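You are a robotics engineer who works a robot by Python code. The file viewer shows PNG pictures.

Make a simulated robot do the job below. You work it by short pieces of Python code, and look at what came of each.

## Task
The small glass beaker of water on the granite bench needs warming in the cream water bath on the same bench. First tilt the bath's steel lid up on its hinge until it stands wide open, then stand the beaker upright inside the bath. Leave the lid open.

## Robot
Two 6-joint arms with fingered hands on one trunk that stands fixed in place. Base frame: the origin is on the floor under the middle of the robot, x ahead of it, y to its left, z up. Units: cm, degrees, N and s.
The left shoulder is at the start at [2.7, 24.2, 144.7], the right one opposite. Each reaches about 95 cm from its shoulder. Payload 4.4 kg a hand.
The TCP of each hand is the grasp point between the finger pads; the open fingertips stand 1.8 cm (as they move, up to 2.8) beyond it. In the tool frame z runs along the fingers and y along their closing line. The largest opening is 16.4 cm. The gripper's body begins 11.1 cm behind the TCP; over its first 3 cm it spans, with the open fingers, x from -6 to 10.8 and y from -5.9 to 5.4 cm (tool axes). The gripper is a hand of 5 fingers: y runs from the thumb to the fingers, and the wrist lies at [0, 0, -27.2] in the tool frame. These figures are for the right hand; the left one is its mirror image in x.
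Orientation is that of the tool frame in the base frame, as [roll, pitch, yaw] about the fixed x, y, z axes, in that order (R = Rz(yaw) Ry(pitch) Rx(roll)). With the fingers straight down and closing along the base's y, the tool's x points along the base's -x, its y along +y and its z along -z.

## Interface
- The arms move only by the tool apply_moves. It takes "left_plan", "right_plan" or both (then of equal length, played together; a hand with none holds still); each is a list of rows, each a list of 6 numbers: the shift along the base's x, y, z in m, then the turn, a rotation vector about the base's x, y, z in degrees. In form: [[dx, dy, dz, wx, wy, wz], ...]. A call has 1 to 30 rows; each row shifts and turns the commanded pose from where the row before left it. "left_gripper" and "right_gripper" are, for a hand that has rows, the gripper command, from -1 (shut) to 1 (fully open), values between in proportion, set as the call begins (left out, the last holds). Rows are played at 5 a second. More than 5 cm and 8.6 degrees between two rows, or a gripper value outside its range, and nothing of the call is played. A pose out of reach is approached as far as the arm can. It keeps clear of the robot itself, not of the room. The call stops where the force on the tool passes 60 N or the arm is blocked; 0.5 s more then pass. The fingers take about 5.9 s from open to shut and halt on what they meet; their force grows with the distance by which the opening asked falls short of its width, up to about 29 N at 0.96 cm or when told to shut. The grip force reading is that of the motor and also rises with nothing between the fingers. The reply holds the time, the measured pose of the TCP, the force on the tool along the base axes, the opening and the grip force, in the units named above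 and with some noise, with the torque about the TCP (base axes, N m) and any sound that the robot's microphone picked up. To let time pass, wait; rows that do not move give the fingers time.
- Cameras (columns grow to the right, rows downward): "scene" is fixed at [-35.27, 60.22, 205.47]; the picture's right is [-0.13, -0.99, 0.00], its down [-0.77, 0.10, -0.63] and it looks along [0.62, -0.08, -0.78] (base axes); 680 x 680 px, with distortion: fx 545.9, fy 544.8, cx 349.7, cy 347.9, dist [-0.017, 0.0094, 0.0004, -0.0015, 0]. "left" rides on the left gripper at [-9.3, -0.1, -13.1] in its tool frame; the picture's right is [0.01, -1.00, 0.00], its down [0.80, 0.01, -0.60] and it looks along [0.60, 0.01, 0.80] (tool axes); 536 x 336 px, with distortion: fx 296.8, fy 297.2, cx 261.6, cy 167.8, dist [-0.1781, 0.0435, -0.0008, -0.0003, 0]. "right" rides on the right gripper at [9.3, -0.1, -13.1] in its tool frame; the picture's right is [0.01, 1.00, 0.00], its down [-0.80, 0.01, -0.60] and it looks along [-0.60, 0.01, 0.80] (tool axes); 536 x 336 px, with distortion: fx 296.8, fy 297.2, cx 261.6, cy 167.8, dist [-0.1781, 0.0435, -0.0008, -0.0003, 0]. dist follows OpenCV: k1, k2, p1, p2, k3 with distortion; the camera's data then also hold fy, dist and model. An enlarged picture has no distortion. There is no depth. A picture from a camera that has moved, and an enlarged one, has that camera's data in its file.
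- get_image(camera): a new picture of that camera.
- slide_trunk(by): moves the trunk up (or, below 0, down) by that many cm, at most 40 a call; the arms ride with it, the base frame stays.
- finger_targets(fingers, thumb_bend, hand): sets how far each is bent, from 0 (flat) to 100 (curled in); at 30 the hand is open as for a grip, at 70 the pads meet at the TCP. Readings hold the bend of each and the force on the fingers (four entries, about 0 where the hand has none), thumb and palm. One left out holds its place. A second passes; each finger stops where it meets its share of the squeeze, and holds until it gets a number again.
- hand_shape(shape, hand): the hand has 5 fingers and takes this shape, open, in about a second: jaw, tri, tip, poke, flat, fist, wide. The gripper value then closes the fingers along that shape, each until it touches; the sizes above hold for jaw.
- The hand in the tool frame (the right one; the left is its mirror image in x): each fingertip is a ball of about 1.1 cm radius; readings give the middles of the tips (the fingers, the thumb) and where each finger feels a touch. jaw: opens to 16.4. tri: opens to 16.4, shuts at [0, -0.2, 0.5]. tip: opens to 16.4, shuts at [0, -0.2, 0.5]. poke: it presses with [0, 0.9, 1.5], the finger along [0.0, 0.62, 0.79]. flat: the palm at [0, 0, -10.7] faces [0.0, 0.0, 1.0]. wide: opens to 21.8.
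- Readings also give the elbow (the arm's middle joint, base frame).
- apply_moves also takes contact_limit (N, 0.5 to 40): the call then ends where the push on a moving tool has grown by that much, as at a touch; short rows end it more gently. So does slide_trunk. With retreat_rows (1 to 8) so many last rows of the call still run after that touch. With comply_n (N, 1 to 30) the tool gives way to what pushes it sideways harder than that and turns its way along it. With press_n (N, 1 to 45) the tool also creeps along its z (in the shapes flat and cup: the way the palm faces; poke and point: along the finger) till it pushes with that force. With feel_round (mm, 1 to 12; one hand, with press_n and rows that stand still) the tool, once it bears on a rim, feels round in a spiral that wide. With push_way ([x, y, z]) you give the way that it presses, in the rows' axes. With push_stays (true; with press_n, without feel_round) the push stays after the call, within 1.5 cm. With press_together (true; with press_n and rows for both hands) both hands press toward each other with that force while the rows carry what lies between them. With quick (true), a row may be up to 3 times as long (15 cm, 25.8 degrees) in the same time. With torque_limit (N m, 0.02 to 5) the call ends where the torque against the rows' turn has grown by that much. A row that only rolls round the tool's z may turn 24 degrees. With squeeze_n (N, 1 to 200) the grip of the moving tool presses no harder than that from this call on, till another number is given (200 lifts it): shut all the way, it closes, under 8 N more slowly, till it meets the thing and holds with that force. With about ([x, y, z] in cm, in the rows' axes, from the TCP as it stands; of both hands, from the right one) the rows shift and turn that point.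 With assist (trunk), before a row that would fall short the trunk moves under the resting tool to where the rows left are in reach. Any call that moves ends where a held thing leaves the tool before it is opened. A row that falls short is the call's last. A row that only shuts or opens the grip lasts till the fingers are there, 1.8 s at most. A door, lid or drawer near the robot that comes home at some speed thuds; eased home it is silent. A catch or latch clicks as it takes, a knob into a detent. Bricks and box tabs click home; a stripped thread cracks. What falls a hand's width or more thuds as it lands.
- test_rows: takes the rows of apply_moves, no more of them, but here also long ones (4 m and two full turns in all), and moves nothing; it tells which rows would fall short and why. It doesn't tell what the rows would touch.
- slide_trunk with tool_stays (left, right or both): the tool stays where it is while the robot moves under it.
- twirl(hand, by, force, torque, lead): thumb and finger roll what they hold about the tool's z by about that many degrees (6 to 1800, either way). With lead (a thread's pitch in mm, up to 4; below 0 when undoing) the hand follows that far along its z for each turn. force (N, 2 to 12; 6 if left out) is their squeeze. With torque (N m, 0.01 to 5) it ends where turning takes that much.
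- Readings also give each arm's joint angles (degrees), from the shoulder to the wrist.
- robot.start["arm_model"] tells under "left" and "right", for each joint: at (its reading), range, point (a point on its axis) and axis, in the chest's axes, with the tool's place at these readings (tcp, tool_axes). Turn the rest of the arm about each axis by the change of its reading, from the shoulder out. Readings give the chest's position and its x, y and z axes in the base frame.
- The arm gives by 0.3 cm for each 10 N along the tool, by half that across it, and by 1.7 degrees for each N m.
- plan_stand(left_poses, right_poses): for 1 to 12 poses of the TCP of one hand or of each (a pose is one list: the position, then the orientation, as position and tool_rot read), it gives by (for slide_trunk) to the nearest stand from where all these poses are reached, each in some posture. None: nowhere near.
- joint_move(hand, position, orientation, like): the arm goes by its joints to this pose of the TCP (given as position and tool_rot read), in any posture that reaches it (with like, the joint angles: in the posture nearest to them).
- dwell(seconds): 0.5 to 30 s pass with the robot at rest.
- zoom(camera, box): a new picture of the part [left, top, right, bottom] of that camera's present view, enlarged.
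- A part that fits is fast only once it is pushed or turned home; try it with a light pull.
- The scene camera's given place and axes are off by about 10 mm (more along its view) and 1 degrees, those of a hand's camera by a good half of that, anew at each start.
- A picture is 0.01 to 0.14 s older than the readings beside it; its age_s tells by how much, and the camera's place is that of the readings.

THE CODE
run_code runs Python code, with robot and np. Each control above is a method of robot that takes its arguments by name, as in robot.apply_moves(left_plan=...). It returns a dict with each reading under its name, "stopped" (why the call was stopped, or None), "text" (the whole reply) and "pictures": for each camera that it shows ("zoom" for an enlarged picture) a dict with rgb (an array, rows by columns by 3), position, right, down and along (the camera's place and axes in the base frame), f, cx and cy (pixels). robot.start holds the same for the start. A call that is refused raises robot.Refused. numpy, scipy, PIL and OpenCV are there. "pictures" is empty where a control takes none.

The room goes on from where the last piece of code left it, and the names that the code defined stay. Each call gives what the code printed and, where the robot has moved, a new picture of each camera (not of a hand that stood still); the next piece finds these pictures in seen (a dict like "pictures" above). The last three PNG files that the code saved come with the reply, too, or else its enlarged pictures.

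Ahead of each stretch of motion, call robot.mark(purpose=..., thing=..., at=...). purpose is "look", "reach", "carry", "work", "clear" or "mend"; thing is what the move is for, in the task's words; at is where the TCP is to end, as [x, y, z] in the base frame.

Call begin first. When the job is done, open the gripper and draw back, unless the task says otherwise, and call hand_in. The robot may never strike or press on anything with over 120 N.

Request:
begin()

```text
The code runs in /workdir/runs/start0.
t: 0.0
left_position: [31.03, 37.96, 151.55]
left_tool_rot: [-180.0, 0.1, -179.9]
left_contact_force: [-1.0, 0.0, 0.3]
left_torque: [-0.02, 0.02, -0.01]
left_opening: 16.41
left_finger_force: 0.1
left_shape: jaw
left_bend: [30.0, 30.0]
left_finger forces: [0.1, 0.0, 0.0, 0.0, 0.0, 0.0]
left_fingertips: [[-4.29, 9.32, 0.63], [-1.38, 9.39, 0.55], [1.38, 9.22, 0.64], [4.25, 9.25, 0.57], [0.03, -9.74, 0.3]]
left_joint angles: [19.3, 145.4, 0.0, 105.8, -32.0, 94.8, -75.4]
left_elbow: [-1.67, 44.63, 173.63]
right_position: [66.21, -24.17, 110.05]
right_tool_rot: [-179.8, -0.1, -179.9]
right_contact_force: [-0.2, 0.5, -0.4]
right_torque: [0.0, -0.02, -0.03]
right_opening: 16.37
right_finger_force: 0.0
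right_shape: jaw
right_bend: [30.0, 30.0]
right_finger forces: [0.0, 0.0, 0.0, 0.1, 0.0, 0.0]
right_fingertips: [[4.29, 9.2, 0.64], [1.39, 9.24, 0.72], [-1.46, 9.29, 0.74], [-4.33, 9.24, 0.7], [0.0, -9.58, 0.39]]
right_joint angles: [54.8, 15.1, 0.0, 59.1, 17.2, -112.1, -81.5]
right_elbow: [34.27, -27.9, 127.99]
trunk travel left (down, up): [-69.8, 4.4]
chest position: [0.77, 0.11, 144.51]
chest axes: [[1.0, 0.0, -0.006], [0.0, 1.0, -0.0014], [0.006, 0.0014, 1.0]]
at 0 s; pictures: scene, right, left
```

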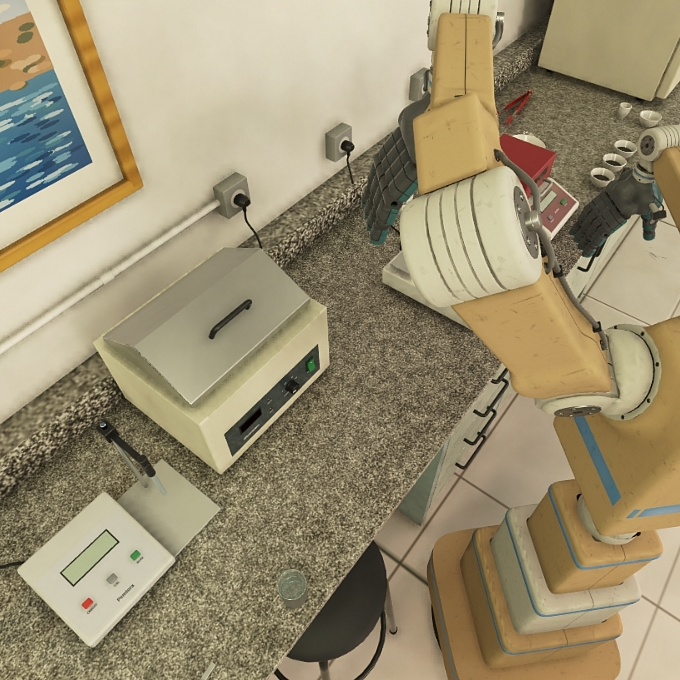

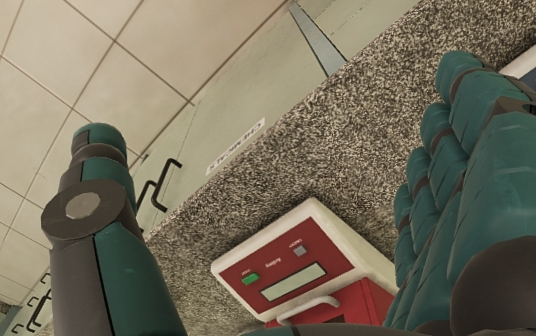

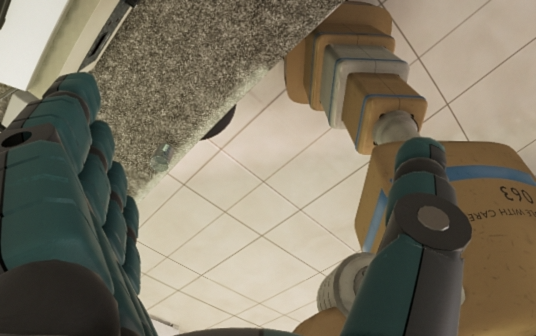

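```python
import json
print(robot.start.keys())
for k,v in robot.start['pictures'].items():
    print(k,{a:b for a,b in v.items() if a!='rgb'})
print(robot.start['arm_model'])
z1=robot.zoom(camera='scene',box=[80,230,340,490])
z2=robot.zoom(camera='scene',box=[240,535,350,645])
z3=robot.zoom(camera='left',box=[120,115,210,205])
print({a:b for a,b in z1['pictures']['zoom'].items() if a!='rgb'}, z1['pictures']['zoom']['rgb'].shape)
print(z3['text'])
```

```text
dict_keys(['stopped', 'text', 't', 'left_position', 'left_tool_rot', 'left_contact_force', 'left_torque', 'left_opening', 'left_finger_force', 'left_shape', 'left_bend', 'left_finger forces', 'left_fingertips', 'left_joint angles', 'left_elbow', 'right_position', 'right_tool_rot', 'right_contact_force', 'right_torque', 'right_opening', 'right_finger_force', 'right_shape', 'right_bend', 'right_finger forces', 'right_fingertips', 'right_joint angles', 'right_elbow', 'trunk travel left (down, up)', 'chest position', 'chest axes', 'pictures', 'arm_model'])
scene {'position': array([-35.27,  60.22, 205.47]), 'right': array([-0.1318, -0.9913,  0.    ]), 'down': array([-0.7723,  0.1027, -0.627 ]), 'along': array([ 0.6215, -0.0826, -0.779 ]), 'f': 545.9, 'cx': 349.7, 'cy': 347.9, 'fy': 544.8, 'dist': array([-0.017 ,  0.0094,  0.0004, -0.0015,  0.    ]), 'model': 'radial', 'age_s': 0.117}
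right {'position': array([ 56.66, -24.25, 123.23]), 'right': array([-0.0139,  0.9999, -0.0012]), 'down': array([0.8014, 0.0119, 0.5981]), 'along': array([ 0.598 ,  0.0073, -0.8015]), 'f': 296.8, 'cx': 261.6, 'cy': 167.8, 'fy': 297.2, 'dist': array([-0.1781,  0.0435, -0.0008, -0.0003,  0.    ]), 'model': 'radial', 'age_s': 0.019}
left {'position': array([ 40.37,  38.04, 164.61]), 'right': array([-1.310e-02, -9.999e-01, -4.000e-04]), 'down': array([-0.8003,  0.0102,  0.5995]), 'along': array([-0.5995,  0.0082, -0.8004]), 'f': 296.8, 'cx': 261.6, 'cy': 167.8, 'fy': 297.2, 'dist': array([-0.1781,  0.0435, -0.0008, -0.0003,  0.    ]), 'model': 'radial', 'age_s': 0.022}
{'left': {'at': [19.31, 145.45, 0.0, 105.82, -31.97, 94.8, -75.43], 'range': [[-66.0, 170.0], [-23.0, 147.0], [0.0, 0.0], [2.0, 144.0], [-164.0, 164.0], [-115.0, 115.0], [-172.0, 172.0]], 'point': [[1.2, 16.84, 0.14], [1.91, 24.0, 0.27], [-0.31, 30.11, 8.65], [-2.58, 44.07, 29.19], [7.65, 43.07, 32.78], [29.03, 37.49, 34.85], [29.09, 37.51, 29.35]], 'axis': [[0.0016, -0.9549, -0.2969], [0.942, -0.0982, 0.3209], [0.0, 0.0, 0.0], [0.2625, 0.8113, -0.5224], [-0.9633, 0.2516, -0.0934], [0.2522, 0.9677, 0.0056], [-0.0108, -0.0029, 0.9999]], 'slides': [False, False, False, False, False, False, False], 'tcp': [29.33, 37.57, 7.66], 'tool_axes': [[-0.9999, 0.0006, -0.0108], [0.0006, 1.0, 0.0029], [0.0108, 0.0029, -0.9999]]}, 'right': {'at': [54.77, 15.08, 0.0, 59.07, 17.24, -112.12, -81.49], 'range': [[-66.0, 170.0], [-23.0, 147.0], [0.0, 0.0], [2.0, 144.0], [-164.0, 164.0], [-115.0, 115.0], [-172.0, 172.0]], 'point': [[1.2, -17.25, 0.09], [2.94, -24.18, 0.95], [11.63, -25.61, -4.96], [33.68, -28.19, -16.34], [44.47, -27.5, -15.02], [64.71, -24.45, -6.45], [64.77, -24.45, -11.95]], 'axis': [[-0.0016, -0.9558, 0.2942], [-0.5725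, -0.2403, -0.7839], [0.0, 0.0, 0.0], [0.0285, -0.9614, 0.2738], [0.9122, 0.1371, 0.3861], [0.1484, -0.9889, 0.0005], [0.0103, 0.0011, -0.9999]], 'slides': [False, False, False, False, False, False, False], 'tcp': [64.99, -24.42, -33.65], 'tool_axes': [[-0.9999, -0.0005, -0.0103], [-0.0005, 1.0, 0.0011], [0.0103, 0.0011, -0.9999]]}}
{'position': array([-35.27,  60.22, 205.47]), 'right': array([-0.1318, -0.9913,  0.    ]), 'down': array([-0.7723,  0.1027, -0.627 ]), 'along': array([ 0.6215, -0.0826, -0.779 ]), 'f': 1420.8, 'cx': 704.0, 'cy': 308.4, 'age_s': 0.117} (680, 680, 3)
3.52 times; it has an f, cx and cy of its own
at 0 s; pictures: 002_zoom.png, 003_zoom.png, 004_zoom.png
```

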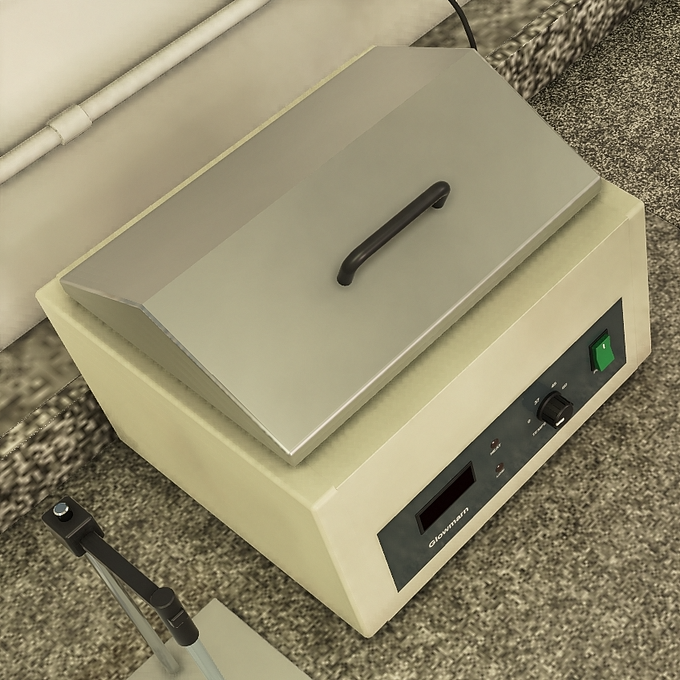

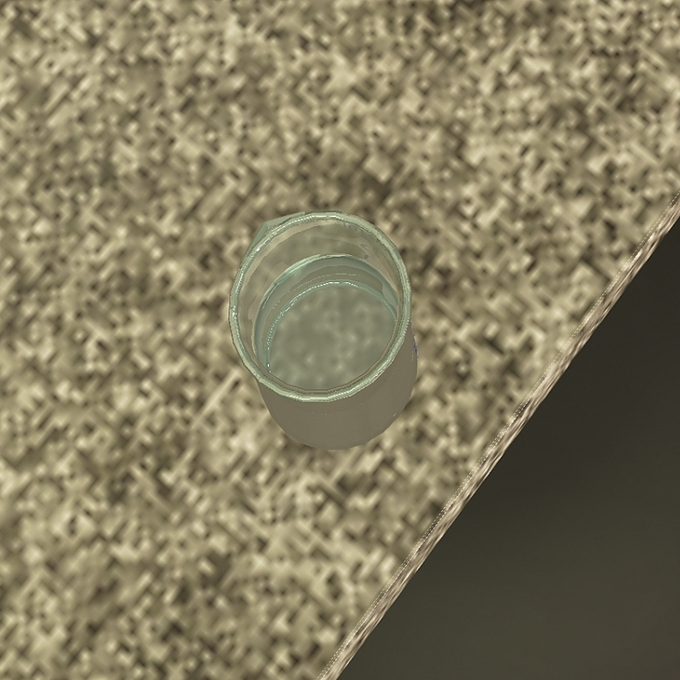

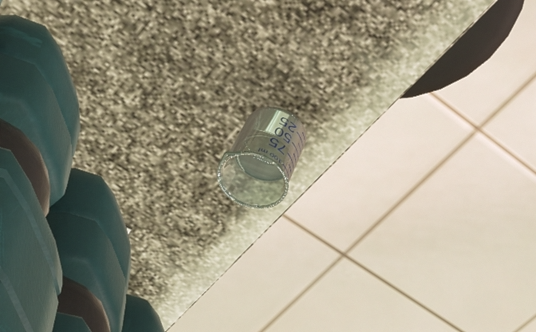

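```python
import cv2
from scipy.spatial.transform import Rotation as Rot
from scipy.optimize import least_squares
from PIL import Image
def ray(p,u,v):
    fx=p['f'];fy=p.get('fy',fx)
    if 'dist' in p:
        K=np.array([[fx,0,p['cx']],[0,fy,p['cy']],[0,0,1]])
        x,y=cv2.undistortPoints(np.array([[[u,v]]],float),K,np.array(p['dist']))[0,0]
    else: x=(u-p['cx'])/fx;y=(v-p['cy'])/fy
    d=np.array(p['along'])+x*np.array(p['right'])+y*np.array(p['down'])
    return np.array(p['position']),d/np.linalg.norm(d)
def proj(p,P):
    P=np.atleast_2d(np.array(P,float))-p['position']
    c=np.stack([P@p['right'],P@p['down'],P@p['along']],1)
    fx=p['f'];fy=p.get('fy',fx)
    K=np.array([[fx,0,p['cx']],[0,fy,p['cy']],[0,0,1]])
    return cv2.projectPoints(c,np.zeros(3),np.zeros(3),K,np.array(p.get('dist',np.zeros(5))))[0][:,0]
def tri(*rs):
    A=np.zeros((3,3));b=np.zeros(3)
    for o,d in rs:
        M=np.eye(3)-np.outer(d,d);A+=M;b+=M@o
    P=np.linalg.solve(A,b)
    return P,[np.linalg.norm(np.cross(P-o,d)) for o,d in rs]
def atz(r,z):
    o,d=r;return o+d*(z-o[2])/d[2]
np.set_printoptions(precision=2,suppress=True)
Z1,Z2,Z3=[z['pictures']['zoom'] for z in (z1,z2,z3)]
S0=robot.start['pictures']['scene'];L0=robot.start['pictures']['left'];R0=robot.start['pictures']['right']
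print(tri(ray(Z2,320,306),ray(Z3,253.5,179.5)))
z4=robot.zoom(camera='left',box=[0,0,160,100]);Z4=z4['pictures']['zoom']
z5=robot.zoom(camera='left',box=[135,135,195,175]);Z5=z5['pictures']['zoom']
z6=robot.zoom(camera='scene',box=[340,60,680,400]);Z6=z6['pictures']['zoom']
```

```text
(array([ -5.61,  66.66, 100.79]), [np.float64(0.27146716671681714), np.float64(0.2714671667168123)])
at 0 s; pictures: 005_zoom.png, 006_zoom.png, 007_zoom.png
```

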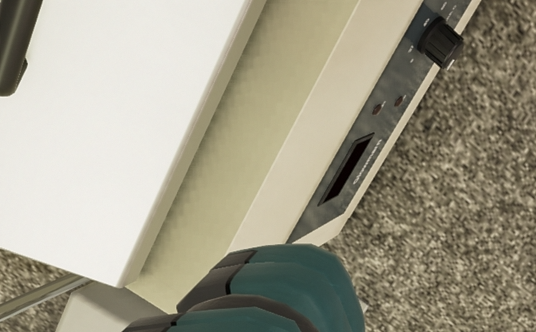

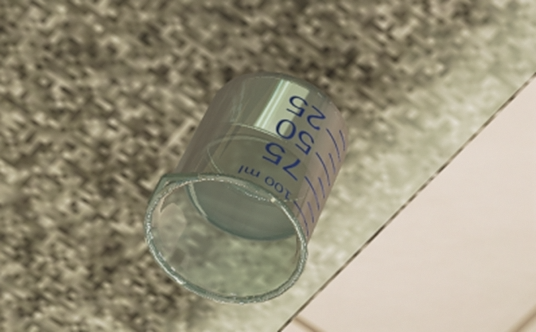

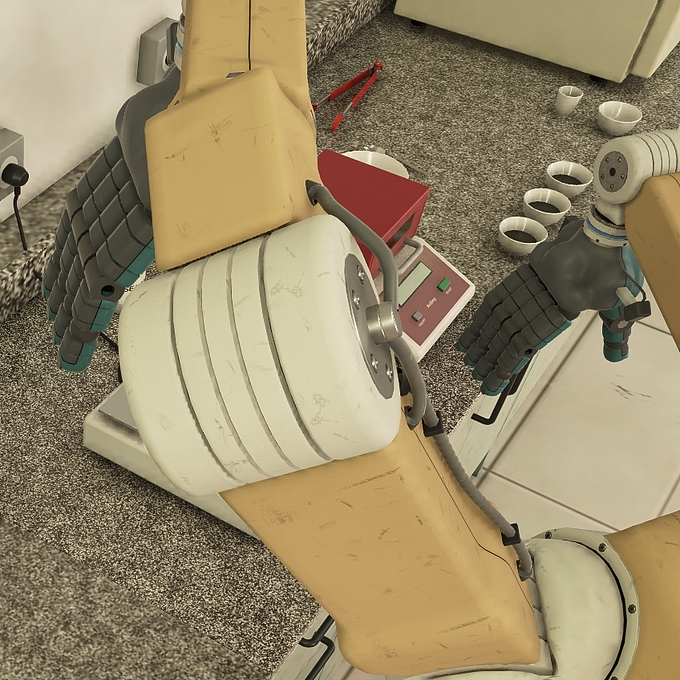

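```python
for n,a,b in [('lidcorner',(291,457),(118,287)),('led1',(494,443),(379,109)),('led2',(499,468),(399,101)),('foot',(344,282),(16,70)),('knob',(559,414),(452,50)),('disp tr',(471,461),(355,143)),('disp br',(477,483),(374,133))]:
    print(n,tri(ray(Z1,*a),ray(Z4,*b)))
print('rim',tri(ray(Z2,320,306),ray(Z5,227,239)))
print('base',tri(ray(Z2,339,368),ray(Z5,280,127)))
for z in (92,93,94,95):
    print(z,'edge scene',atz(ray(Z2,680,195),z),atz(ray(Z2,322,680),z),'edge left',atz(ray(Z3,497,0),z),atz(ray(Z3,166,331),z))
    print('   corner bottom FL',atz(ray(Z1,368,638),z),'FR',atz(ray(Z1,651,352),z),'BL',atz(ray(Z1,119,439),z))
za=robot.zoom(camera='scene',box=[190,280,270,360]);ZA=za['pictures']['zoom']
zb=robot.zoom(camera='scene',box=[85,310,205,430]);ZB=zb['pictures']['zoom']
zc=robot.zoom(camera='scene',box=[210,225,340,355]);ZC=zc['pictures']['zoom']
```

```text
lidcorner (array([ 23.92,  82.  , 118.41]), [np.float64(0.6074027416604707), np.float64(0.6074027416604522)])
led1 (array([ 31.93,  68.38, 105.56]), [np.float64(0.7087388457563873), np.float64(0.7087388457563708)])
led2 (array([ 31.86,  68.45, 101.88]), [np.float64(0.6209197362921874), np.float64(0.620919736292196)])
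foot (array([ 36.44,  77.6 , 122.28]), [np.float64(0.8694175352296492), np.float64(0.8694175352296298)])
knob (array([ 35.28,  62.81, 103.98]), [np.float64(0.7213809203481079), np.float64(0.7213809203481043)])
disp tr (array([ 29.88,  70.34, 106.41]), [np.float64(0.6164103856172916), np.float64(0.6164103856172919)])
disp br (array([ 29.89,  70.35, 103.09]), [np.float64(0.5071394935701333), np.float64(0.5071394935701339)])
rim (array([ -5.62,  66.65, 100.83]), [np.float64(0.2692495663193388), np.float64(0.26924956631931557)])
base (array([-5.62, 66.64, 94.11]), [np.float64(0.23960081673073522), np.float64(0.23960081673072076)])
92 edge scene [-1.09 55.49 92.  ] [-13.77  68.12  92.  ] edge left [ 4.61 47.96 92.  ] [-29.88  82.74  92.  ]
   corner bottom FL [22.85 81.78 92.  ] FR [50.41 54.18 92.  ] BL [ 46.75 105.65  92.  ]
93 edge scene [-1.39 55.53 93.  ] [-13.96  68.05  93.  ] edge left [ 5.1  47.82 93.  ] [-28.91  82.12  93.  ]
   corner bottom FL [22.34 81.59 93.  ] FR [49.65 54.24 93.  ] BL [ 46.03 105.25  93.  ]
94 edge scene [-1.69 55.57 94.  ] [-14.15  67.98  94.  ] edge left [ 5.59 47.68 94.  ] [-27.94  81.51  94.  ]
   corner bottom FL [21.83 81.4  94.  ] FR [48.9  54.29 94.  ] BL [ 45.31 104.85  94.  ]
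95 edge scene [-2.   55.62 95.  ] [-14.34  67.91  95.  ] edge left [ 6.08 47.55 95.  ] [-26.97  80.89  95.  ]
   corner bottom FL [21.31 81.21 95.  ] FR [48.14 54.34 95.  ] BL [ 44.59 104.45  95.  ]
at 0 s; pictures: 008_zoom.png, 009_zoom.png, 010_zoom.png
```

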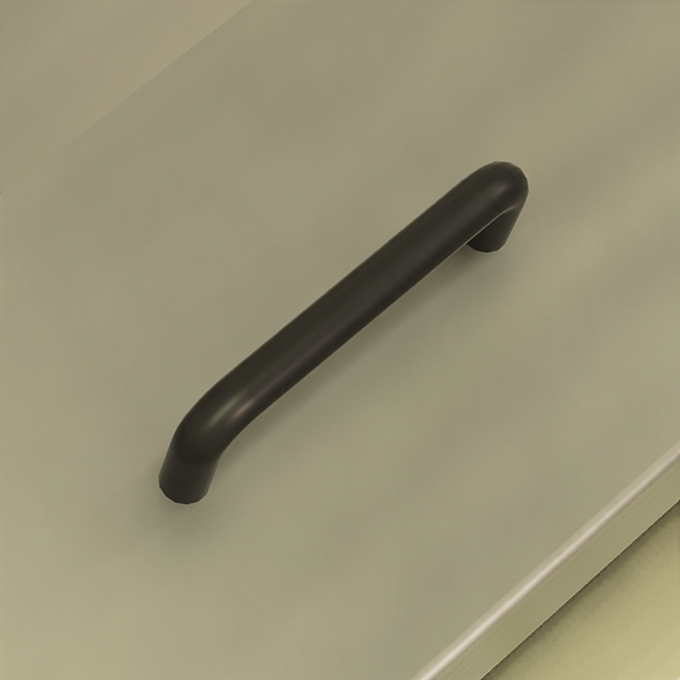

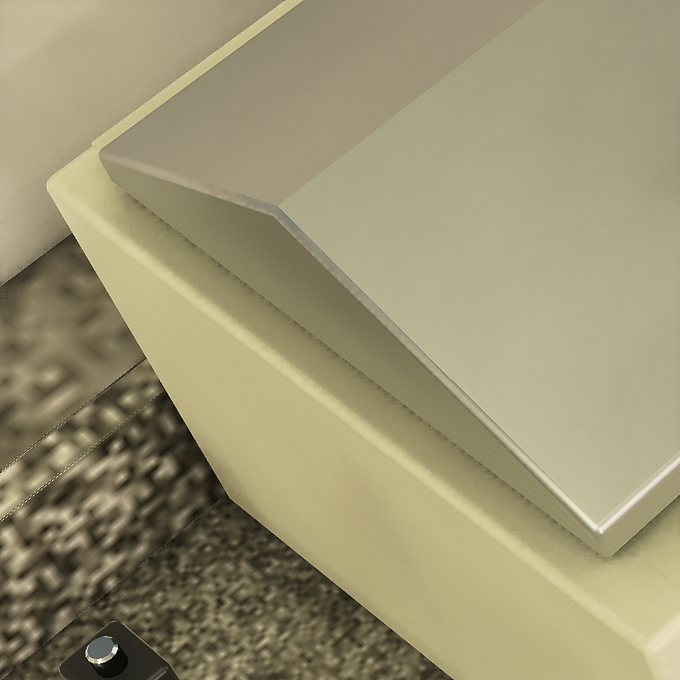

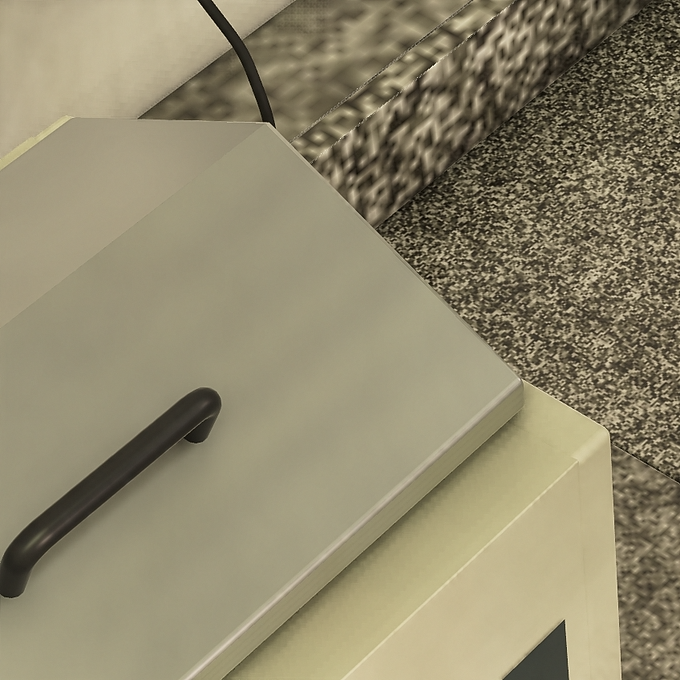

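```python
s2=np.sqrt(.5)
A=np.array([s2,s2,0]);B=np.array([-s2,s2,0]);U=np.array([0,0,1.])
RB=np.stack([A,B,U],1)
def W(a,b,z): return RB@np.array([a,b,z],float)
def toB(P): return RB.T@np.array(P)
def ata(r,a):
    o,d=r;return o+d*(a-o@A)/(d@A)
def atb(r,b):
    o,d=r;return o+d*(b-o@B)/(d@B)
zb_=94.3
print('beaker',toB([-5.62,66.65,100.8]))
for n,p in [('lidcorner',[23.92,82,118.41]),('led',[31.9,68.4,105.5]),('foot',[36.44,77.6,122.28])]: print(n,toB(p))
af=70.9
print('front face: TL',toB(ata(ray(Z1,312,508),af)),'TR',toB(ata(ray(Z1,644,204),af)),'BL',toB(ata(ray(Z1,368,638),af)),'BR',toB(ata(ray(Z1,651,352),af)))
zt=toB(ata(ray(Z1,312,508),af))[2]
print('top back left',toB(atz(ray(ZB,47,183),zt)))
print('lid bottom FL',toB(atz(ray(ZB,608,558),zt)),'BL',toB(atz(ray(ZB,107,177),zt)),'FR',toB(atz(ray(ZC,523,410),zt)))
bl=toB(atz(ray(ZB,608,558),zt))[1];br=toB(atz(ray(ZC,523,410),zt))[1]
print('lid top FL',toB(atb(ray(ZB,599,531),bl)),'ridge',toB(atb(ray(ZB,277,208),bl)),'back',toB(atb(ray(ZB,99,153),bl)))
print('lid top FR',toB(atb(ray(ZC,521,379),br)),'ridge',toB(atb(ray(ZC,270,123),br)),'back',toB(atb(ray(ZC,73,117),br)))
print('beaker rim r',[np.linalg.norm(atz(ray(Z2,*p),100.8)-atz(ray(Z2,320,306),100.8)) for p in [(229,306),(411,306),(320,211),(320,401)]])
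print('wall base',toB(atz(ray(ZC,376,226),zb_)),toB(atz(ray(ZC,660,0),zb_)))
print(robot.start['text'])
```

```text
beaker [ 43.15  51.1  100.8 ]
lidcorner [ 74.9   41.07 118.41]
led [ 70.92  25.81 105.5 ]
foot [ 80.64  29.1  122.28]
front face: TL [ 70.9   43.24 118.94] TR [ 70.9    6.17 118.61] BL [70.9  43.09 98.21] BR [70.9   6.19 98.16]
top back left [102.73  43.06 118.94]
lid bottom FL [ 74.46  41.65 118.94] BL [101.23  41.56 118.94] FR [ 74.42   7.54 118.94]
lid top FL [ 74.3   41.65 120.71] ridge [ 87.27  41.65 127.73] back [100.41  41.65 120.99]
lid top FR [ 74.39   7.54 120.81] ridge [ 87.34   7.54 127.75] back [100.48   7.54 121.2 ]
beaker rim r [np.float64(2.709243341141926), np.float64(2.709243341141912), np.float64(2.7407972348114846), np.float64(2.6494750987132476)]
wall base [106.48 -15.48  94.3 ] [106.16 -41.12  94.3 ]
t: 0.0
left_position: [31.03, 37.96, 151.55]
left_tool_rot: [-180.0, 0.1, -179.9]
left_contact_force: [-1.0, 0.0, 0.3]
left_torque: [-0.02, 0.02, -0.01]
left_opening: 16.41
left_finger_force: 0.1
left_shape: jaw
left_bend: [30.0, 30.0]
left_finger forces: [0.1, 0.0, 0.0, 0.0, 0.0, 0.0]
left_fingertips: [[-4.29, 9.32, 0.63], [-1.38, 9.39, 0.55], [1.38, 9.22, 0.64], [4.25, 9.25, 0.57], [0.03, -9.74, 0.3]]
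left_joint angles: [19.3, 145.4, 0.0, 105.8, -32.0, 94.8, -75.4]
left_elbow: [-1.67, 44.63, 173.63]
right_position: [66.21, -24.17, 110.05]
right_tool_rot: [-179.8, -0.1, -179.9]
right_contact_force: [-0.2, 0.5, -0.4]
right_torque: [0.0, -0.02, -0.03]
right_opening: 16.37
right_finger_force: 0.0
right_shape: jaw
right_bend: [30.0, 30.0]
right_finger forces: [0.0, 0.0, 0.0, 0.1, 0.0, 0.0]
right_fingertips: [[4.29, 9.2, 0.64], [1.39, 9.24, 0.72], [-1.46, 9.29, 0.74], [-4.33, 9.24, 0.7], [0.0, -9.58, 0.39]]
right_joint angles: [54.8, 15.1, 0.0, 59.1, 17.2, -112.1, -81.5]
right_elbow: [34.27, -27.9, 127.99]
trunk travel left (down, up): [-69.8, 4.4]
chest position: [0.77, 0.11, 144.51]
chest axes: [[1.0, 0.0, -0.006], [0.0, 1.0, -0.0014], [0.006, 0.0014, 1.0]]
at 0 s; pictures: none, as the robot has not moved
```

```python
LT={'position':np.array([-9.3,-0.1,-13.1]),'f':296.8,'fy':297.2,'cx':261.6,'cy':167.8,'dist':L0['dist']}
def Rof(rpy): return Rot.from_euler('xyz',rpy,degrees=True).as_matrix()
Rs=Rof(robot.start['left_tool_rot'])
for k in('right','down','along'): LT[k]=Rs.T@L0[k]
print(Rs.T@(L0['position']-robot.start['left_position']),LT)
def atx(r,x):
    o,d=r;return o+d*(x-o[0])/d[0]
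print('tips px',proj(LT,robot.start['left_fingertips']))
print('thumb hub',atx(ray(LT,433,218),-1.3))
for p in [(397,150),(445,150),(388,190),(447,180),(380,250),(352,300),(350,335),(462,335),(464,270),(471,230)]: print(p,atx(ray(LT,*p),0),atx(ray(LT,*p),-.8))
print('finger hub',atx(ray(LT,14,139),-5.5))
for p in [(100,100),(60,78),(90,130),(78,180),(85,250),(122,320),(10,120)]: print(p,atx(ray(LT,*p),-4.3))
# handle (scale for af=70.9)
p0=W(74.35,0,120.76);p1=W(87.3,0,127.74);sl=(p1-p0)/np.linalg.norm(p1-p0);n=np.cross(sl,B);print(toB(n))
def atp(r,p,n):
    o,d=r;return o+d*((p-o)@n)/(d@n)
fL=toB(atp(ray(ZA,183,483),p0,n));fR=toB(atp(ray(ZA,487,234),p0,n));print('feet',fL,fR)
print('corner L',toB(atb(ray(ZA,203,415),fL[1])),'corner R',toB(atb(ray(ZA,515,168),fR[1])))
print('dia',np.linalg.norm(atp(ray(ZA,159,483),p0,n)-atp(ray(ZA,207,483),p0,n)))
zd=robot.zoom(camera='scene',box=[560,150,680,270]);ZD=zd['pictures']['zoom']
ze=robot.zoom(camera='scene',box=[320,90,480,250]);ZE=ze['pictures']['zoom']
print(proj(ZD,np.array(robot.start['right_fingertips'])@Rof(robot.start['right_tool_rot']).T+robot.start['right_position']))
print(proj(ZE,np.array(robot.start['left_fingertips'])@Rs.T+robot.start['left_position']))
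zf=robot.zoom(camera='scene',box=[0,300,240,540]);ZF=zf['pictures']['zoom']
```

```text
[ -9.36   0.06 -13.04] {'position': array([ -9.3,  -0.1, -13.1]), 'f': 296.8, 'fy': 297.2, 'cx': 261.6, 'cy': 167.8, 'dist': array([-0.18,  0.04, -0.  , -0.  ,  0.  ]), 'right': array([ 0.01, -1.  ,  0.  ]), 'down': array([ 0.8 ,  0.01, -0.6 ]), 'along': array([0.6 , 0.01, 0.8 ])}
tips px [[ 80.51  87.37]
 [ 95.53 136.43]
 [113.23 174.02]
 [125.79 208.25]
 [429.82 155.54]]
thumb hub [-1.3  -6.54 -5.78]
(397, 150) [ 0.   -7.86  0.84] [-0.8  -7.2  -0.36]
(445, 150) [  0.   -11.02   0.83] [ -0.8  -10.08  -0.37]
(388, 190) [ 0.   -6.09 -2.64] [-0.8  -5.57 -3.54]
(447, 180) [ 0.   -9.65 -1.98] [-0.8  -8.83 -2.94]
(380, 250) [ 0.   -4.59 -6.16] [-0.8  -4.2  -6.76]
(352, 300) [ 0.   -3.01 -8.21] [-0.8  -2.76 -8.63]
(350, 335) [ 0.   -2.71 -9.41] [-0.8  -2.48 -9.73]
(462, 335) [ 0.   -6.39 -9.78] [ -0.8   -5.85 -10.06]
(464, 270) [ 0.   -7.69 -7.37] [-0.8  -7.03 -7.86]
(471, 230) [ 0.   -9.09 -5.42] [-0.8  -8.32 -6.08]
finger hub [-5.5   7.24 -6.51]
(100, 100) [-4.3   7.28 -1.22]
(60, 78) [-4.3  11.71  2.45]
(90, 130) [-4.3   6.36 -3.99]
(78, 180) [-4.3   5.29 -6.94]
(85, 250) [-4.3   3.86 -9.38]
(122, 320) [ -4.3    2.45 -10.89]
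(10, 120) [-4.3  11.11 -2.73]
[-0.47 -0.    0.88]
feet [ 80.51  29.65 124.08] [ 80.46  19.75 124.05]
corner L [ 78.87  29.65 127.62] corner R [ 78.89  19.75 127.32]
dia 1.083073840415134
[[150.   631.06]
 [123.71 591.11]
 [ 98.7  551.93]
 [ 76.52 512.27]
 [490.31 530.32]]
[[218.72 524.65]
 [229.32 571.46]
 [246.01 620.81]
 [258.58 671.19]
 [739.52 546.5 ]]
at 0 s; pictures: 011_zoom.png, 012_zoom.png, 013_zoom.png
```

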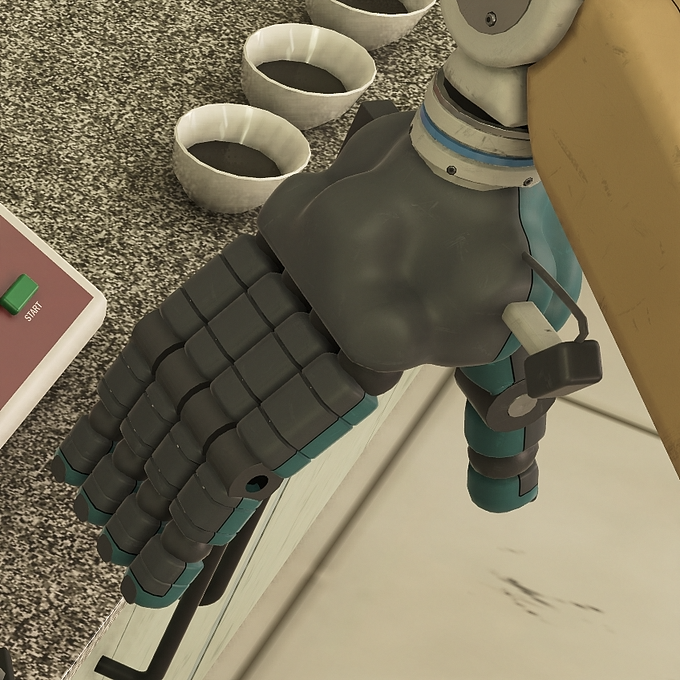

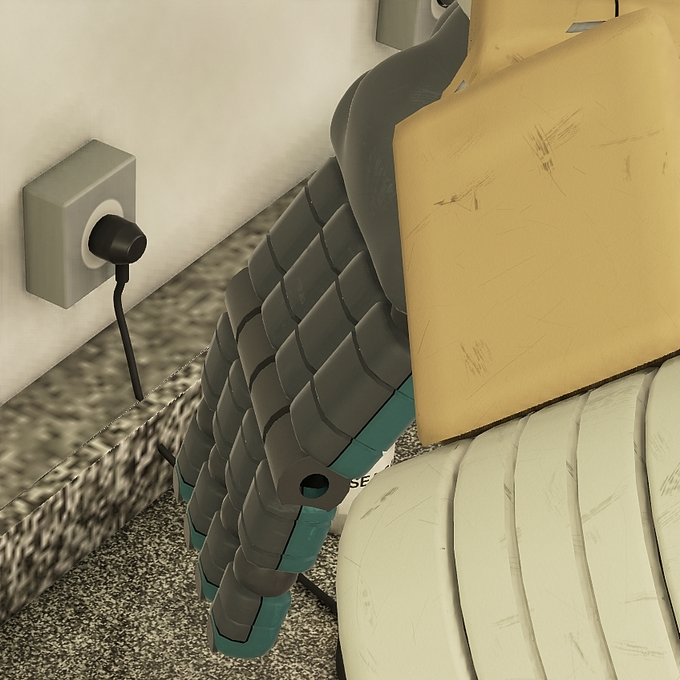

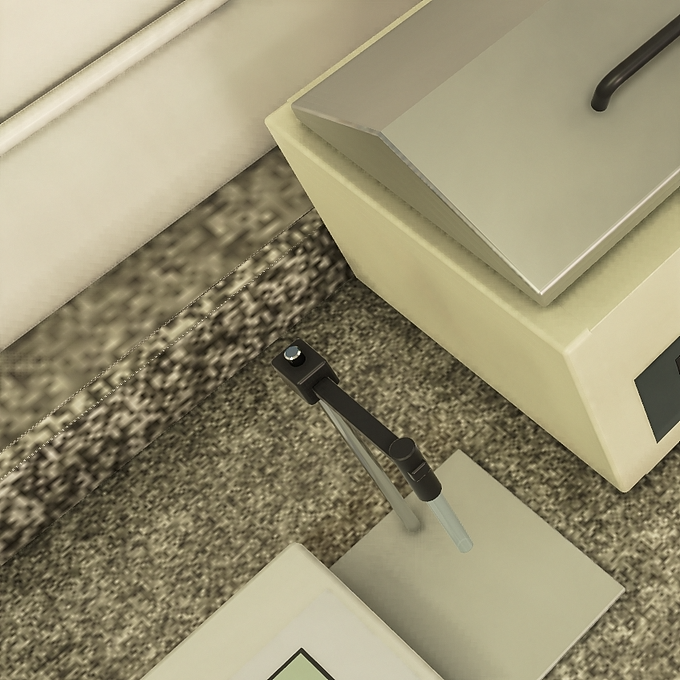

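```python
def adjS(p,x):
    q=dict(p);R=Rot.from_rotvec(np.radians(x[3:6])).as_matrix()
    q['position']=np.array(p['position'])+x[:3]
    for k in('right','down','along'): q[k]=R@p[k]
    return q
def adjH(p,x):
    q=dict(p);C=np.stack([p['right'],p['down'],p['along']],1)
    C2=C@Rot.from_rotvec(np.radians(x[3:6])).as_matrix()
    q['position']=np.array(p['position'])+C@x[:3]
    q['right'],q['down'],q['along']=C2.T
    return q
tipsR=np.array(robot.start['right_fingertips'])@Rof(robot.start['right_tool_rot']).T+robot.start['right_position']
tipsL=np.array(robot.start['left_fingertips'])@Rs.T+robot.start['left_position']
par=dict(af=71,bc=24.6,zt=118,hw=18.5,dep=31.8,hb=20.6,yaw=0,lf=3.5,lb=30,lw=17,sk=1.8,rh=8.8,fa=9.6,fz=5.1,hl=5,ba=8,bz=8.4,ka=43.1,kb=51.1,kz=100.8,zb=94,l1b=1,l1z=-13,l2z=-16.5,db=4,d1=-12,d2=-15.5,ea=38)
def bp(q,a,b,z):
    c,s=np.cos(np.radians(q['yaw'])),np.sin(np.radians(q['yaw']))
    return W(q['af']+c*a-s*b,q['bc']+s*a+c*b,q['zt']+z)
def pts(q):
    m=(q['lf']+q['lb'])/2
    d={'TL':(0,q['hw'],0),'TR':(0,-q['hw'],0),'BL':(0,q['hw'],-q['hb']),'BR':(0,-q['hw'],-q['hb']),'TBL':(q['dep'],q['hw'],0),'BBL':(q['dep'],q['hw'],-q['hb']),
       'led1':(0,q['l1b'],q['l1z']),'led2':(0,q['l1b'],q['l2z']),'d1':(0,q['db'],q['d1']),'d2':(0,q['db'],q['d2'])}
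    for s,sg in(('L',1),('R',-1)):
        d['lf0'+s]=(q['lf'],sg*q['lw'],0);d['lf1'+s]=(q['lf'],sg*q['lw'],q['sk']);d['rid'+s]=(m,sg*q['lw'],q['rh']);d['lb1'+s]=(q['lb'],sg*q['lw'],q['sk'])
        d['foot'+s]=(q['fa'],sg*q['hl'],q['fz']);d['bar'+s]=(q['ba'],sg*q['hl'],q['bz'])
    d={k:bp(q,*v) for k,v in d.items()}
    d['rim']=W(q['ka'],q['kb'],q['kz']);d['base']=W(q['ka'],q['kb'],q['zb'])
    d['e0']=W(q['ea'],0,q['zb']);d['e1']=W(q['ea'],60,q['zb'])
    for i in range(5): d['R%d'%i]=tipsR[i];d['L%d'%i]=tipsL[i]
    return d
# (cam kind, picture, name, u, v, sigma cm)
obs=[('S',Z1,'TL',312,508,.25),('S',Z1,'TR',644,204,.25),('S',Z1,'BL',368,638,.25),('S',Z1,'BR',651,352,.25),('S',ZB,'TBL',46,182,.25),('S',ZB,'BBL',230,499,.3),
('S',ZB,'lf0L',608,558,.2),('S',ZC,'lf0R',523,410,.2),('S',ZB,'lf1L',599,531,.12),('S',ZC,'lf1R',521,379,.12),('S',ZB,'ridL',277,208,.15),('S',ZC,'ridR',270,123,.15),('S',ZB,'lb1L',99,153,.15),('S',ZC,'lb1R',73,117,.15),
('S',ZA,'footL',183,483,.1),('S',ZA,'footR',487,234,.1),('S',ZA,'barL',203,415,.2),('S',ZA,'barR',515,168,.2),
('S',Z1,'led1',494,443,.1),('S',Z1,'led2',499,468,.1),('S',Z1,'d1',471,461,.15),('S',Z1,'d2',477,483,.15),
('S',Z2,'rim',320,306,.08),('S',Z2,'base',339,368,.15),
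('H',Z4,'lf1L',118,287,.15),('H',Z4,'led1',379,109,.1),('H',Z4,'led2',399,101,.1),('H',Z4,'d1',355,143,.15),('H',Z4,'d2',374,133,.15),('H',Z4,'footL',16,68,.3),('H',Z5,'rim',227,239,.08),('H',Z5,'base',280,127,.2),
('S',ZD,'R3',152,585,.3),('S',ZD,'R2',122,545,.3),('S',ZD,'R0',76,463,.3),('S',ZD,'R4',502,487,.4),('S',ZE,'L3',246,628,.3)]
# line observations: ray must meet line through two named points
lobs=[('S',Z2,'e0','e1',676,195,.15),('S',Z2,'e0','e1',318,680,.15),('H',Z3,'e0','e1',497,0,.15),('H',Z3,'e0','e1',166,331,.15),('S',S0,'e0','e1',497,367,.4)]
def solve():
    global q,xS,xH
    keys=list(par)
    def res(x,verbose=False):
        q=dict(zip(keys,x[12:]));P=pts(q);r=list(x[:3]/.8)+list(x[3:6]/.7)+list(x[6:9]/.35)+list(x[9:12]/.35)
        for k,p,n,u,v,s in obs:
            c=adjS(p,x[:6]) if k=='S' else adjH(p,x[6:12])
            o,d=ray(c,u,v);e=np.cross(P[n]-o,d);r+=list(e/s)
            if verbose and np.linalg.norm(e)>1.5*s: print(' big',k,n,round(np.linalg.norm(e),2))
        for k,p,n0,n1,u,v,s in lobs:
            c=adjS(p,x[:6]) if k=='S' else adjH(p,x[6:12])
            o,d=ray(c,u,v);m=np.cross(P[n1]-P[n0],d);m/=np.linalg.norm(m);e=(P[n0]-o)@m;r.append(e/s)
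            if verbose and abs(e)>1.5*s: print(' bigl',k,n0,round(e,2))
        r+=list((x[12:]-np.array(list(par.values())))/10)
        return np.array(r)
    s=least_squares(res,np.r_[np.zeros(12),list(par.values())]);res(s.x,True)
    sd=np.sqrt(np.diag(np.linalg.inv(s.jac.T@s.jac)))
    xS,xH=s.x[:6],s.x[6:12];q=dict(zip(keys,s.x[12:]))
    print(s.cost,xS,xH);print({k:(round(float(v),2),round(float(e),2)) for k,v,e in zip(keys,s.x[12:],sd[12:])})
solve()
```

```text
big S R3 6.03
 big S R2 1.48
 big S R0 7.22
517.3933060992474 [ 0.9  -0.65 -2.38 -0.02  0.19 -0.02] [ 0.1   0.09 -0.28  0.09  0.18 -0.23]
{'af': (70.44, 0.41), 'bc': (23.89, 0.32), 'zt': (116.73, 0.64), 'hw': (18.37, 0.21), 'dep': (31.79, 0.45), 'hb': (20.67, 0.4), 'yaw': (-0.12, 0.25), 'lf': (3.6, 0.13), 'lb': (29.7, 0.34), 'lw': (16.96, 0.17), 'sk': (1.84, 0.2), 'rh': (8.59, 0.25), 'fa': (9.77, 0.18), 'fz': (4.96, 0.24), 'hl': (4.93, 0.08), 'ba': (8.23, 0.29), 'bz': (8.31, 0.36), 'ka': (42.69, 0.33), 'kb': (50.73, 0.39), 'kz': (100.97, 0.83), 'zb': (94.24, 0.95), 'l1b': (1.93, 0.1), 'l1z': (-11.81, 0.28), 'l2z': (-15.46, 0.31), 'db': (4.71, 0.12), 'd1': (-10.97, 0.31), 'd2': (-14.27, 0.34), 'ea': (37.58, 0.34)}
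at 0 s; pictures: none, as the robot has not moved
```

```python
obs=[o for o in obs if o[2] not in('R3','R2','R0')]+[('S',ZD,'R0',152,585,.3),('S',ZD,'R1',122,545,.3),('S',ZD,'R3',76,463,.3)]
solve()
Sx=lambda p:adjS(p,xS)
print('upstand base',toB(atz(ray(Sx(ZC),376,226),q['zb'])))
au=toB(atz(ray(Sx(ZC),376,226),q['zb']))[0]
print('upstand top',toB(ata(ray(Sx(ZC),312,163),au)))
for z in (0,94,102): print('wall line if z',z,toB(atz(ray(Sx(ZC),140,118),z)))
print('electrode stand base',toB(atz(ray(Sx(ZF),412,524),q['zb']+.8)))
pb=toB(atz(ray(Sx(ZF),412,524),q['zb']+.8));print('top',toB(ata(ray(Sx(ZF),293,353),pb[0])))
print('pH meter corners',[toB(atz(ray(Sx(S0),*p),q['zb']+3)) for p in [(92,645),(175,558),(104,492),(18,568)]])
print('balance corner',toB(atz(ray(Sx(S0),383,283),q['zb'])))
def Rt(phi,yaw=0,flip=False):
    f=np.radians(phi);Rz=Rot.from_euler('z',yaw,degrees=True).as_matrix()
    z=A*np.cos(f)-U*np.sin(f);y=A*np.sin(f)+U*np.cos(f)
    if flip:y=-y
    return Rz@np.stack([np.cross(y,z),y,z],1)
def rpy(R): return list(Rot.from_matrix(R).as_euler('xyz',degrees=True))
cur=robot.start
def row(P0,R0,P1,R1): return list((np.array(P1)-P0)/100)+list(np.degrees(Rot.from_matrix(R1@R0.T).as_rotvec()))
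def rows_of(poses,P0=None,R0=None):
    if P0 is None: P0=np.array(cur['left_position']);R0=Rof(cur['left_tool_rot'])
    out=[]
    for P,R in poses: out.append([float(v) for v in row(P0,R0,P,R)]);P0,R0=np.array(P),R
    return out
for flip in(False,True):
    ps=[(W(66,24,126),Rt(45,0,flip)),(W(71,24,117),Rt(45,0,flip)),(W(76,24,128),Rt(25,0,flip)),(W(88,24,140),Rt(25,0,flip)),(W(100,24,143),Rt(30,0,flip)),(W(107,24,142),Rt(30,0,flip))]
    print(robot.test_rows(left_plan=rows_of(ps))['text'])
```

```text
8.825501829343084 [ 0.32 -0.15 -1.11 -0.07  0.66 -0.07] [ 0.1   0.09 -0.29  0.05  0.17 -0.19]
{'af': (70.68, 0.41), 'bc': (24.38, 0.32), 'zt': (115.94, 0.65), 'hw': (18.69, 0.21), 'dep': (32.26, 0.45), 'hb': (21.25, 0.41), 'yaw': (-0.25, 0.25), 'lf': (3.67, 0.13), 'lb': (30.13, 0.34), 'lw': (17.21, 0.17), 'sk': (1.83, 0.21), 'rh': (8.75, 0.25), 'fa': (9.91, 0.18), 'fz': (5.09, 0.24), 'hl': (5.0, 0.08), 'ba': (8.33, 0.29), 'bz': (8.55, 0.37), 'ka': (42.45, 0.33), 'kb': (51.7, 0.39), 'kz': (99.85, 0.85), 'zb': (92.94, 0.96), 'l1b': (1.95, 0.1), 'l1z': (-12.12, 0.29), 'l2z': (-15.86, 0.32), 'db': (4.76, 0.12), 'd1': (-11.25, 0.32), 'd2': (-14.63, 0.34), 'ea': (37.22, 0.34)}
upstand base [104.59 -14.24  92.94]
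upstand top [104.59 -10.2  100.57]
wall line if z 0 [208.07 -79.23   0.  ]
wall line if z 94 [120.54 -11.88  94.  ]
wall line if z 102 [113.09  -6.15 102.  ]
electrode stand base [82.33 54.58 93.74]
top [ 82.33  54.58 119.48]
pH meter corners [array([64.73, 80.32, 95.94]), array([64.6 , 61.17, 95.94]), array([86.72, 61.07, 95.94]), array([87.07, 80.79, 95.94])]
balance corner [ 77.51 -27.29  92.94]
left hand would fall short: row 1, 2, 3, 4, 5, 6 (row 1: joint 5 at its end (1 is at the shoulder); short by 28.2 cm and 49.0 degrees; another posture of the arm reaches the last pose; with assist the robot looks for a place from which the rows are in reach)
left fingertips at the last pose, as now bent (base frame): [[65.2, 93.2, 150.0], [63.1, 95.2, 150.0], [61.1, 97.2, 150.0], [59.1, 99.2, 150.0], [55.2, 89.3, 133.7]]
left hand would fall short: row 1, 2, 3, 4, 5, 6 (row 1: joint 5 at its end (1 is at the shoulder); short by 32.3 cm and 123.0 degrees; another posture of the arm reaches the last pose; with assist the robot looks for a place from which the rows are in reach)
left fingertips at the last pose, as now bent (base frame): [[52.5, 92.7, 133.9], [54.5, 90.6, 133.9], [56.5, 88.7, 133.9], [58.6, 86.6, 133.9], [62.1, 96.2, 150.5]]
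at 0 s; pictures: scene
```

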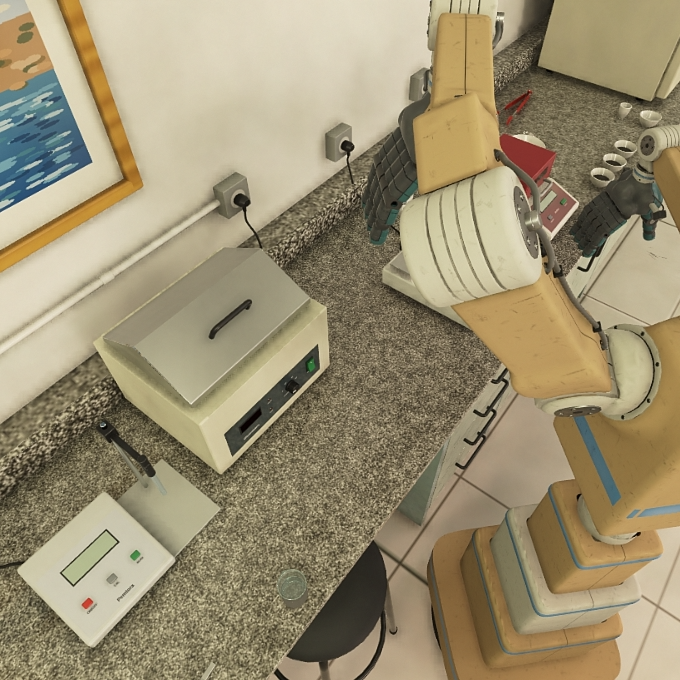

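```python
AM=robot.start['arm_model']['left']
q0=np.array(AM['at']);rng=np.array(AM['range']);JP=np.array(AM['point']);JA=np.array(AM['axis'])
CP=np.array(robot.start['chest position']);CR=np.array(robot.start['chest axes']).T
def rotm(ax,deg):
    t=np.radians(deg);K=np.array([[0,-ax[2],ax[1]],[ax[2],0,-ax[0]],[-ax[1],ax[0],0]])
    return np.eye(3)+np.sin(t)*K+(1-np.cos(t))*K@K
def fk(qq,dz=0,full=False):
    R=np.eye(3);t=np.zeros(3);ps=[];axs=[]
    for i in range(7):
        ps.append(R@JP[i]+t);axs.append(R@JA[i])
        if i==2: continue
        Ri=rotm(JA[i]/np.linalg.norm(JA[i]),qq[i]-q0[i]);t=t+R@(JP[i]-Ri@JP[i]);R=R@Ri
    o=CP+[0,0,dz]
    P=CR@(R@AM['tcp']+t)+o;Ro=CR@R@np.array(AM['tool_axes']).T
    if full: return P,Ro,np.array(ps)@CR.T+o,np.array(axs)@CR.T
    return P,Ro
idx=[0,1,3,4,5,6]
def ik(P,R,qi,dz=0,lim=True,it=60):
    qq=np.array(qi,float)
    for _ in range(it):
        p,r,ps,ax=fk(qq,dz,True)
        e=np.r_[P-p,20*Rot.from_matrix(R@r.T).as_rotvec()]
        if np.linalg.norm(e)<1e-3: break
        J=np.array([np.r_[np.cross(ax[i],p-ps[i]),20*ax[i]] for i in idx]).T
        d=np.degrees(np.linalg.solve(J.T@J+.3*np.eye(6),J.T@e));d*=min(1,20/max(abs(d).max(),1e-9))
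        qq[idx]+=d
        if lim: qq=np.clip(qq,rng[:,0],rng[:,1])
    return qq,np.linalg.norm(e)
def allik(P,R,dz=0,n=40):
    rs=np.random.RandomState(0);out=[]
    for _ in range(n):
        qq,e=ik(P,R,rs.uniform(rng[:,0],rng[:,1]),dz)
        if e<.05 and not any(abs(qq-o).max()<2 for o in out): out.append(qq)
    return out
print(fk(q0))
for flip in(False,True):
    ps=[(W(66,24,126),Rt(45,0,flip)),(W(71,24,117),Rt(45,0,flip)),(W(76,24,128),Rt(25,0,flip)),(W(88,24,140),Rt(25,0,flip)),(W(100,24,143),Rt(30,0,flip)),(W(107,24,142),Rt(30,0,flip))]
    for P,R in ps:
        print(flip,toB(P),[(np.round(s),np.round(toB(fk(s,0,True)[2][3]))) for s in allik(P,R)])
for yaw in (0,90,180,270):
  for P in (W(42.5,51.7,99),W(85,24,106)):
    print(yaw,toB(P),[(np.round(s),np.round(toB(fk(s,0,True)[2][3]))) for s in allik(P,Rt(90,yaw))])
```

```text
(array([ 30.15,  37.69, 151.94]), array([[-1.,  0.,  0.],
       [ 0.,  1.,  0.],
       [-0.,  0., -1.]]))
False [ 66.  24. 126.] []
False [ 71.  24. 117.] []
False [ 76.  24. 128.] []
False [ 88.  24. 140.] []
False [100.  24. 143.] [(array([ 16.,  93.,   0.,  69.,  57., -53.,  35.]), array([ 47.,  36., 148.])), (array([  16.,   93.,    0.,   69., -123.,   53., -145.]), array([ 47.,  36., 148.])), (array([-34., 128.,   0.,  66.,  99., -20.,  46.]), array([ 45.,  30., 163.])), (array([ -34.,  128.,    0.,   66.,  -81.,   20., -134.]), array([ 45.,  30., 163.]))]
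False [107.  24. 142.] [(array([ 46.,  76.,   0.,  43.,  42., -54.,  10.]), array([ 53.,  26., 144.])), (array([  46.,   76.,    0.,   43., -138.,   54., -170.]), array([ 53.,  26., 144.]))]
True [ 66.  24. 126.] []
True [ 71.  24. 117.] []
True [ 76.  24. 128.] []
True [ 88.  24. 140.] []
True [100.  24. 143.] [(array([  16.,   93.,    0.,   69., -123.,   53.,   35.]), array([ 47.,  36., 148.])), (array([ -34.,  128.,    0.,   66.,   99.,  -20., -134.]), array([ 45.,  30., 163.])), (array([-34., 128.,   0.,  66., -81.,  20.,  46.]), array([ 45.,  30., 163.])), (array([  16.,   93.,    0.,   69.,   57.,  -53., -145.]), array([ 47.,  36., 148.]))]
True [107.  24. 142.] [(array([  46.,   76.,    0.,   43., -138.,   54.,   10.]), array([ 53.,  26., 144.])), (array([  46.,   76.,    0.,   43.,   42.,  -54., -170.]), array([ 53.,  26., 144.]))]
0 [42.5 51.7 99. ] []
0 [ 85.  24. 106.] [(array([ 37.,  63.,   0.,  28.,  49., -89.,   3.]), array([ 52.,  24., 136.]))]
90 [42.5 51.7 99. ] []
90 [ 85.  24. 106.] [(array([  37.,   63.,    0.,   29., -131.,   90.,  -87.]), array([ 52.,  24., 135.])), (array([ 37.,  63.,   0.,  28.,  49., -89.,  93.]), array([ 52.,  24., 135.]))]
180 [42.5 51.7 99. ] []
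180 [ 85.  24. 106.] [(array([  37.,   63.,    0.,   29., -131.,   89.,    3.]), array([ 52.,  24., 135.]))]
270 [42.5 51.7 99. ] []
270 [ 85.  24. 106.] [(array([  37.,   63.,    0.,   28., -131.,   89.,   93.]), array([ 52.,  24., 136.])), (array([ 37.,  63.,   0.,  28.,  49., -89., -87.]), array([ 52.,  24., 136.]))]
at 0 s; pictures: none, as the robot has not moved
```

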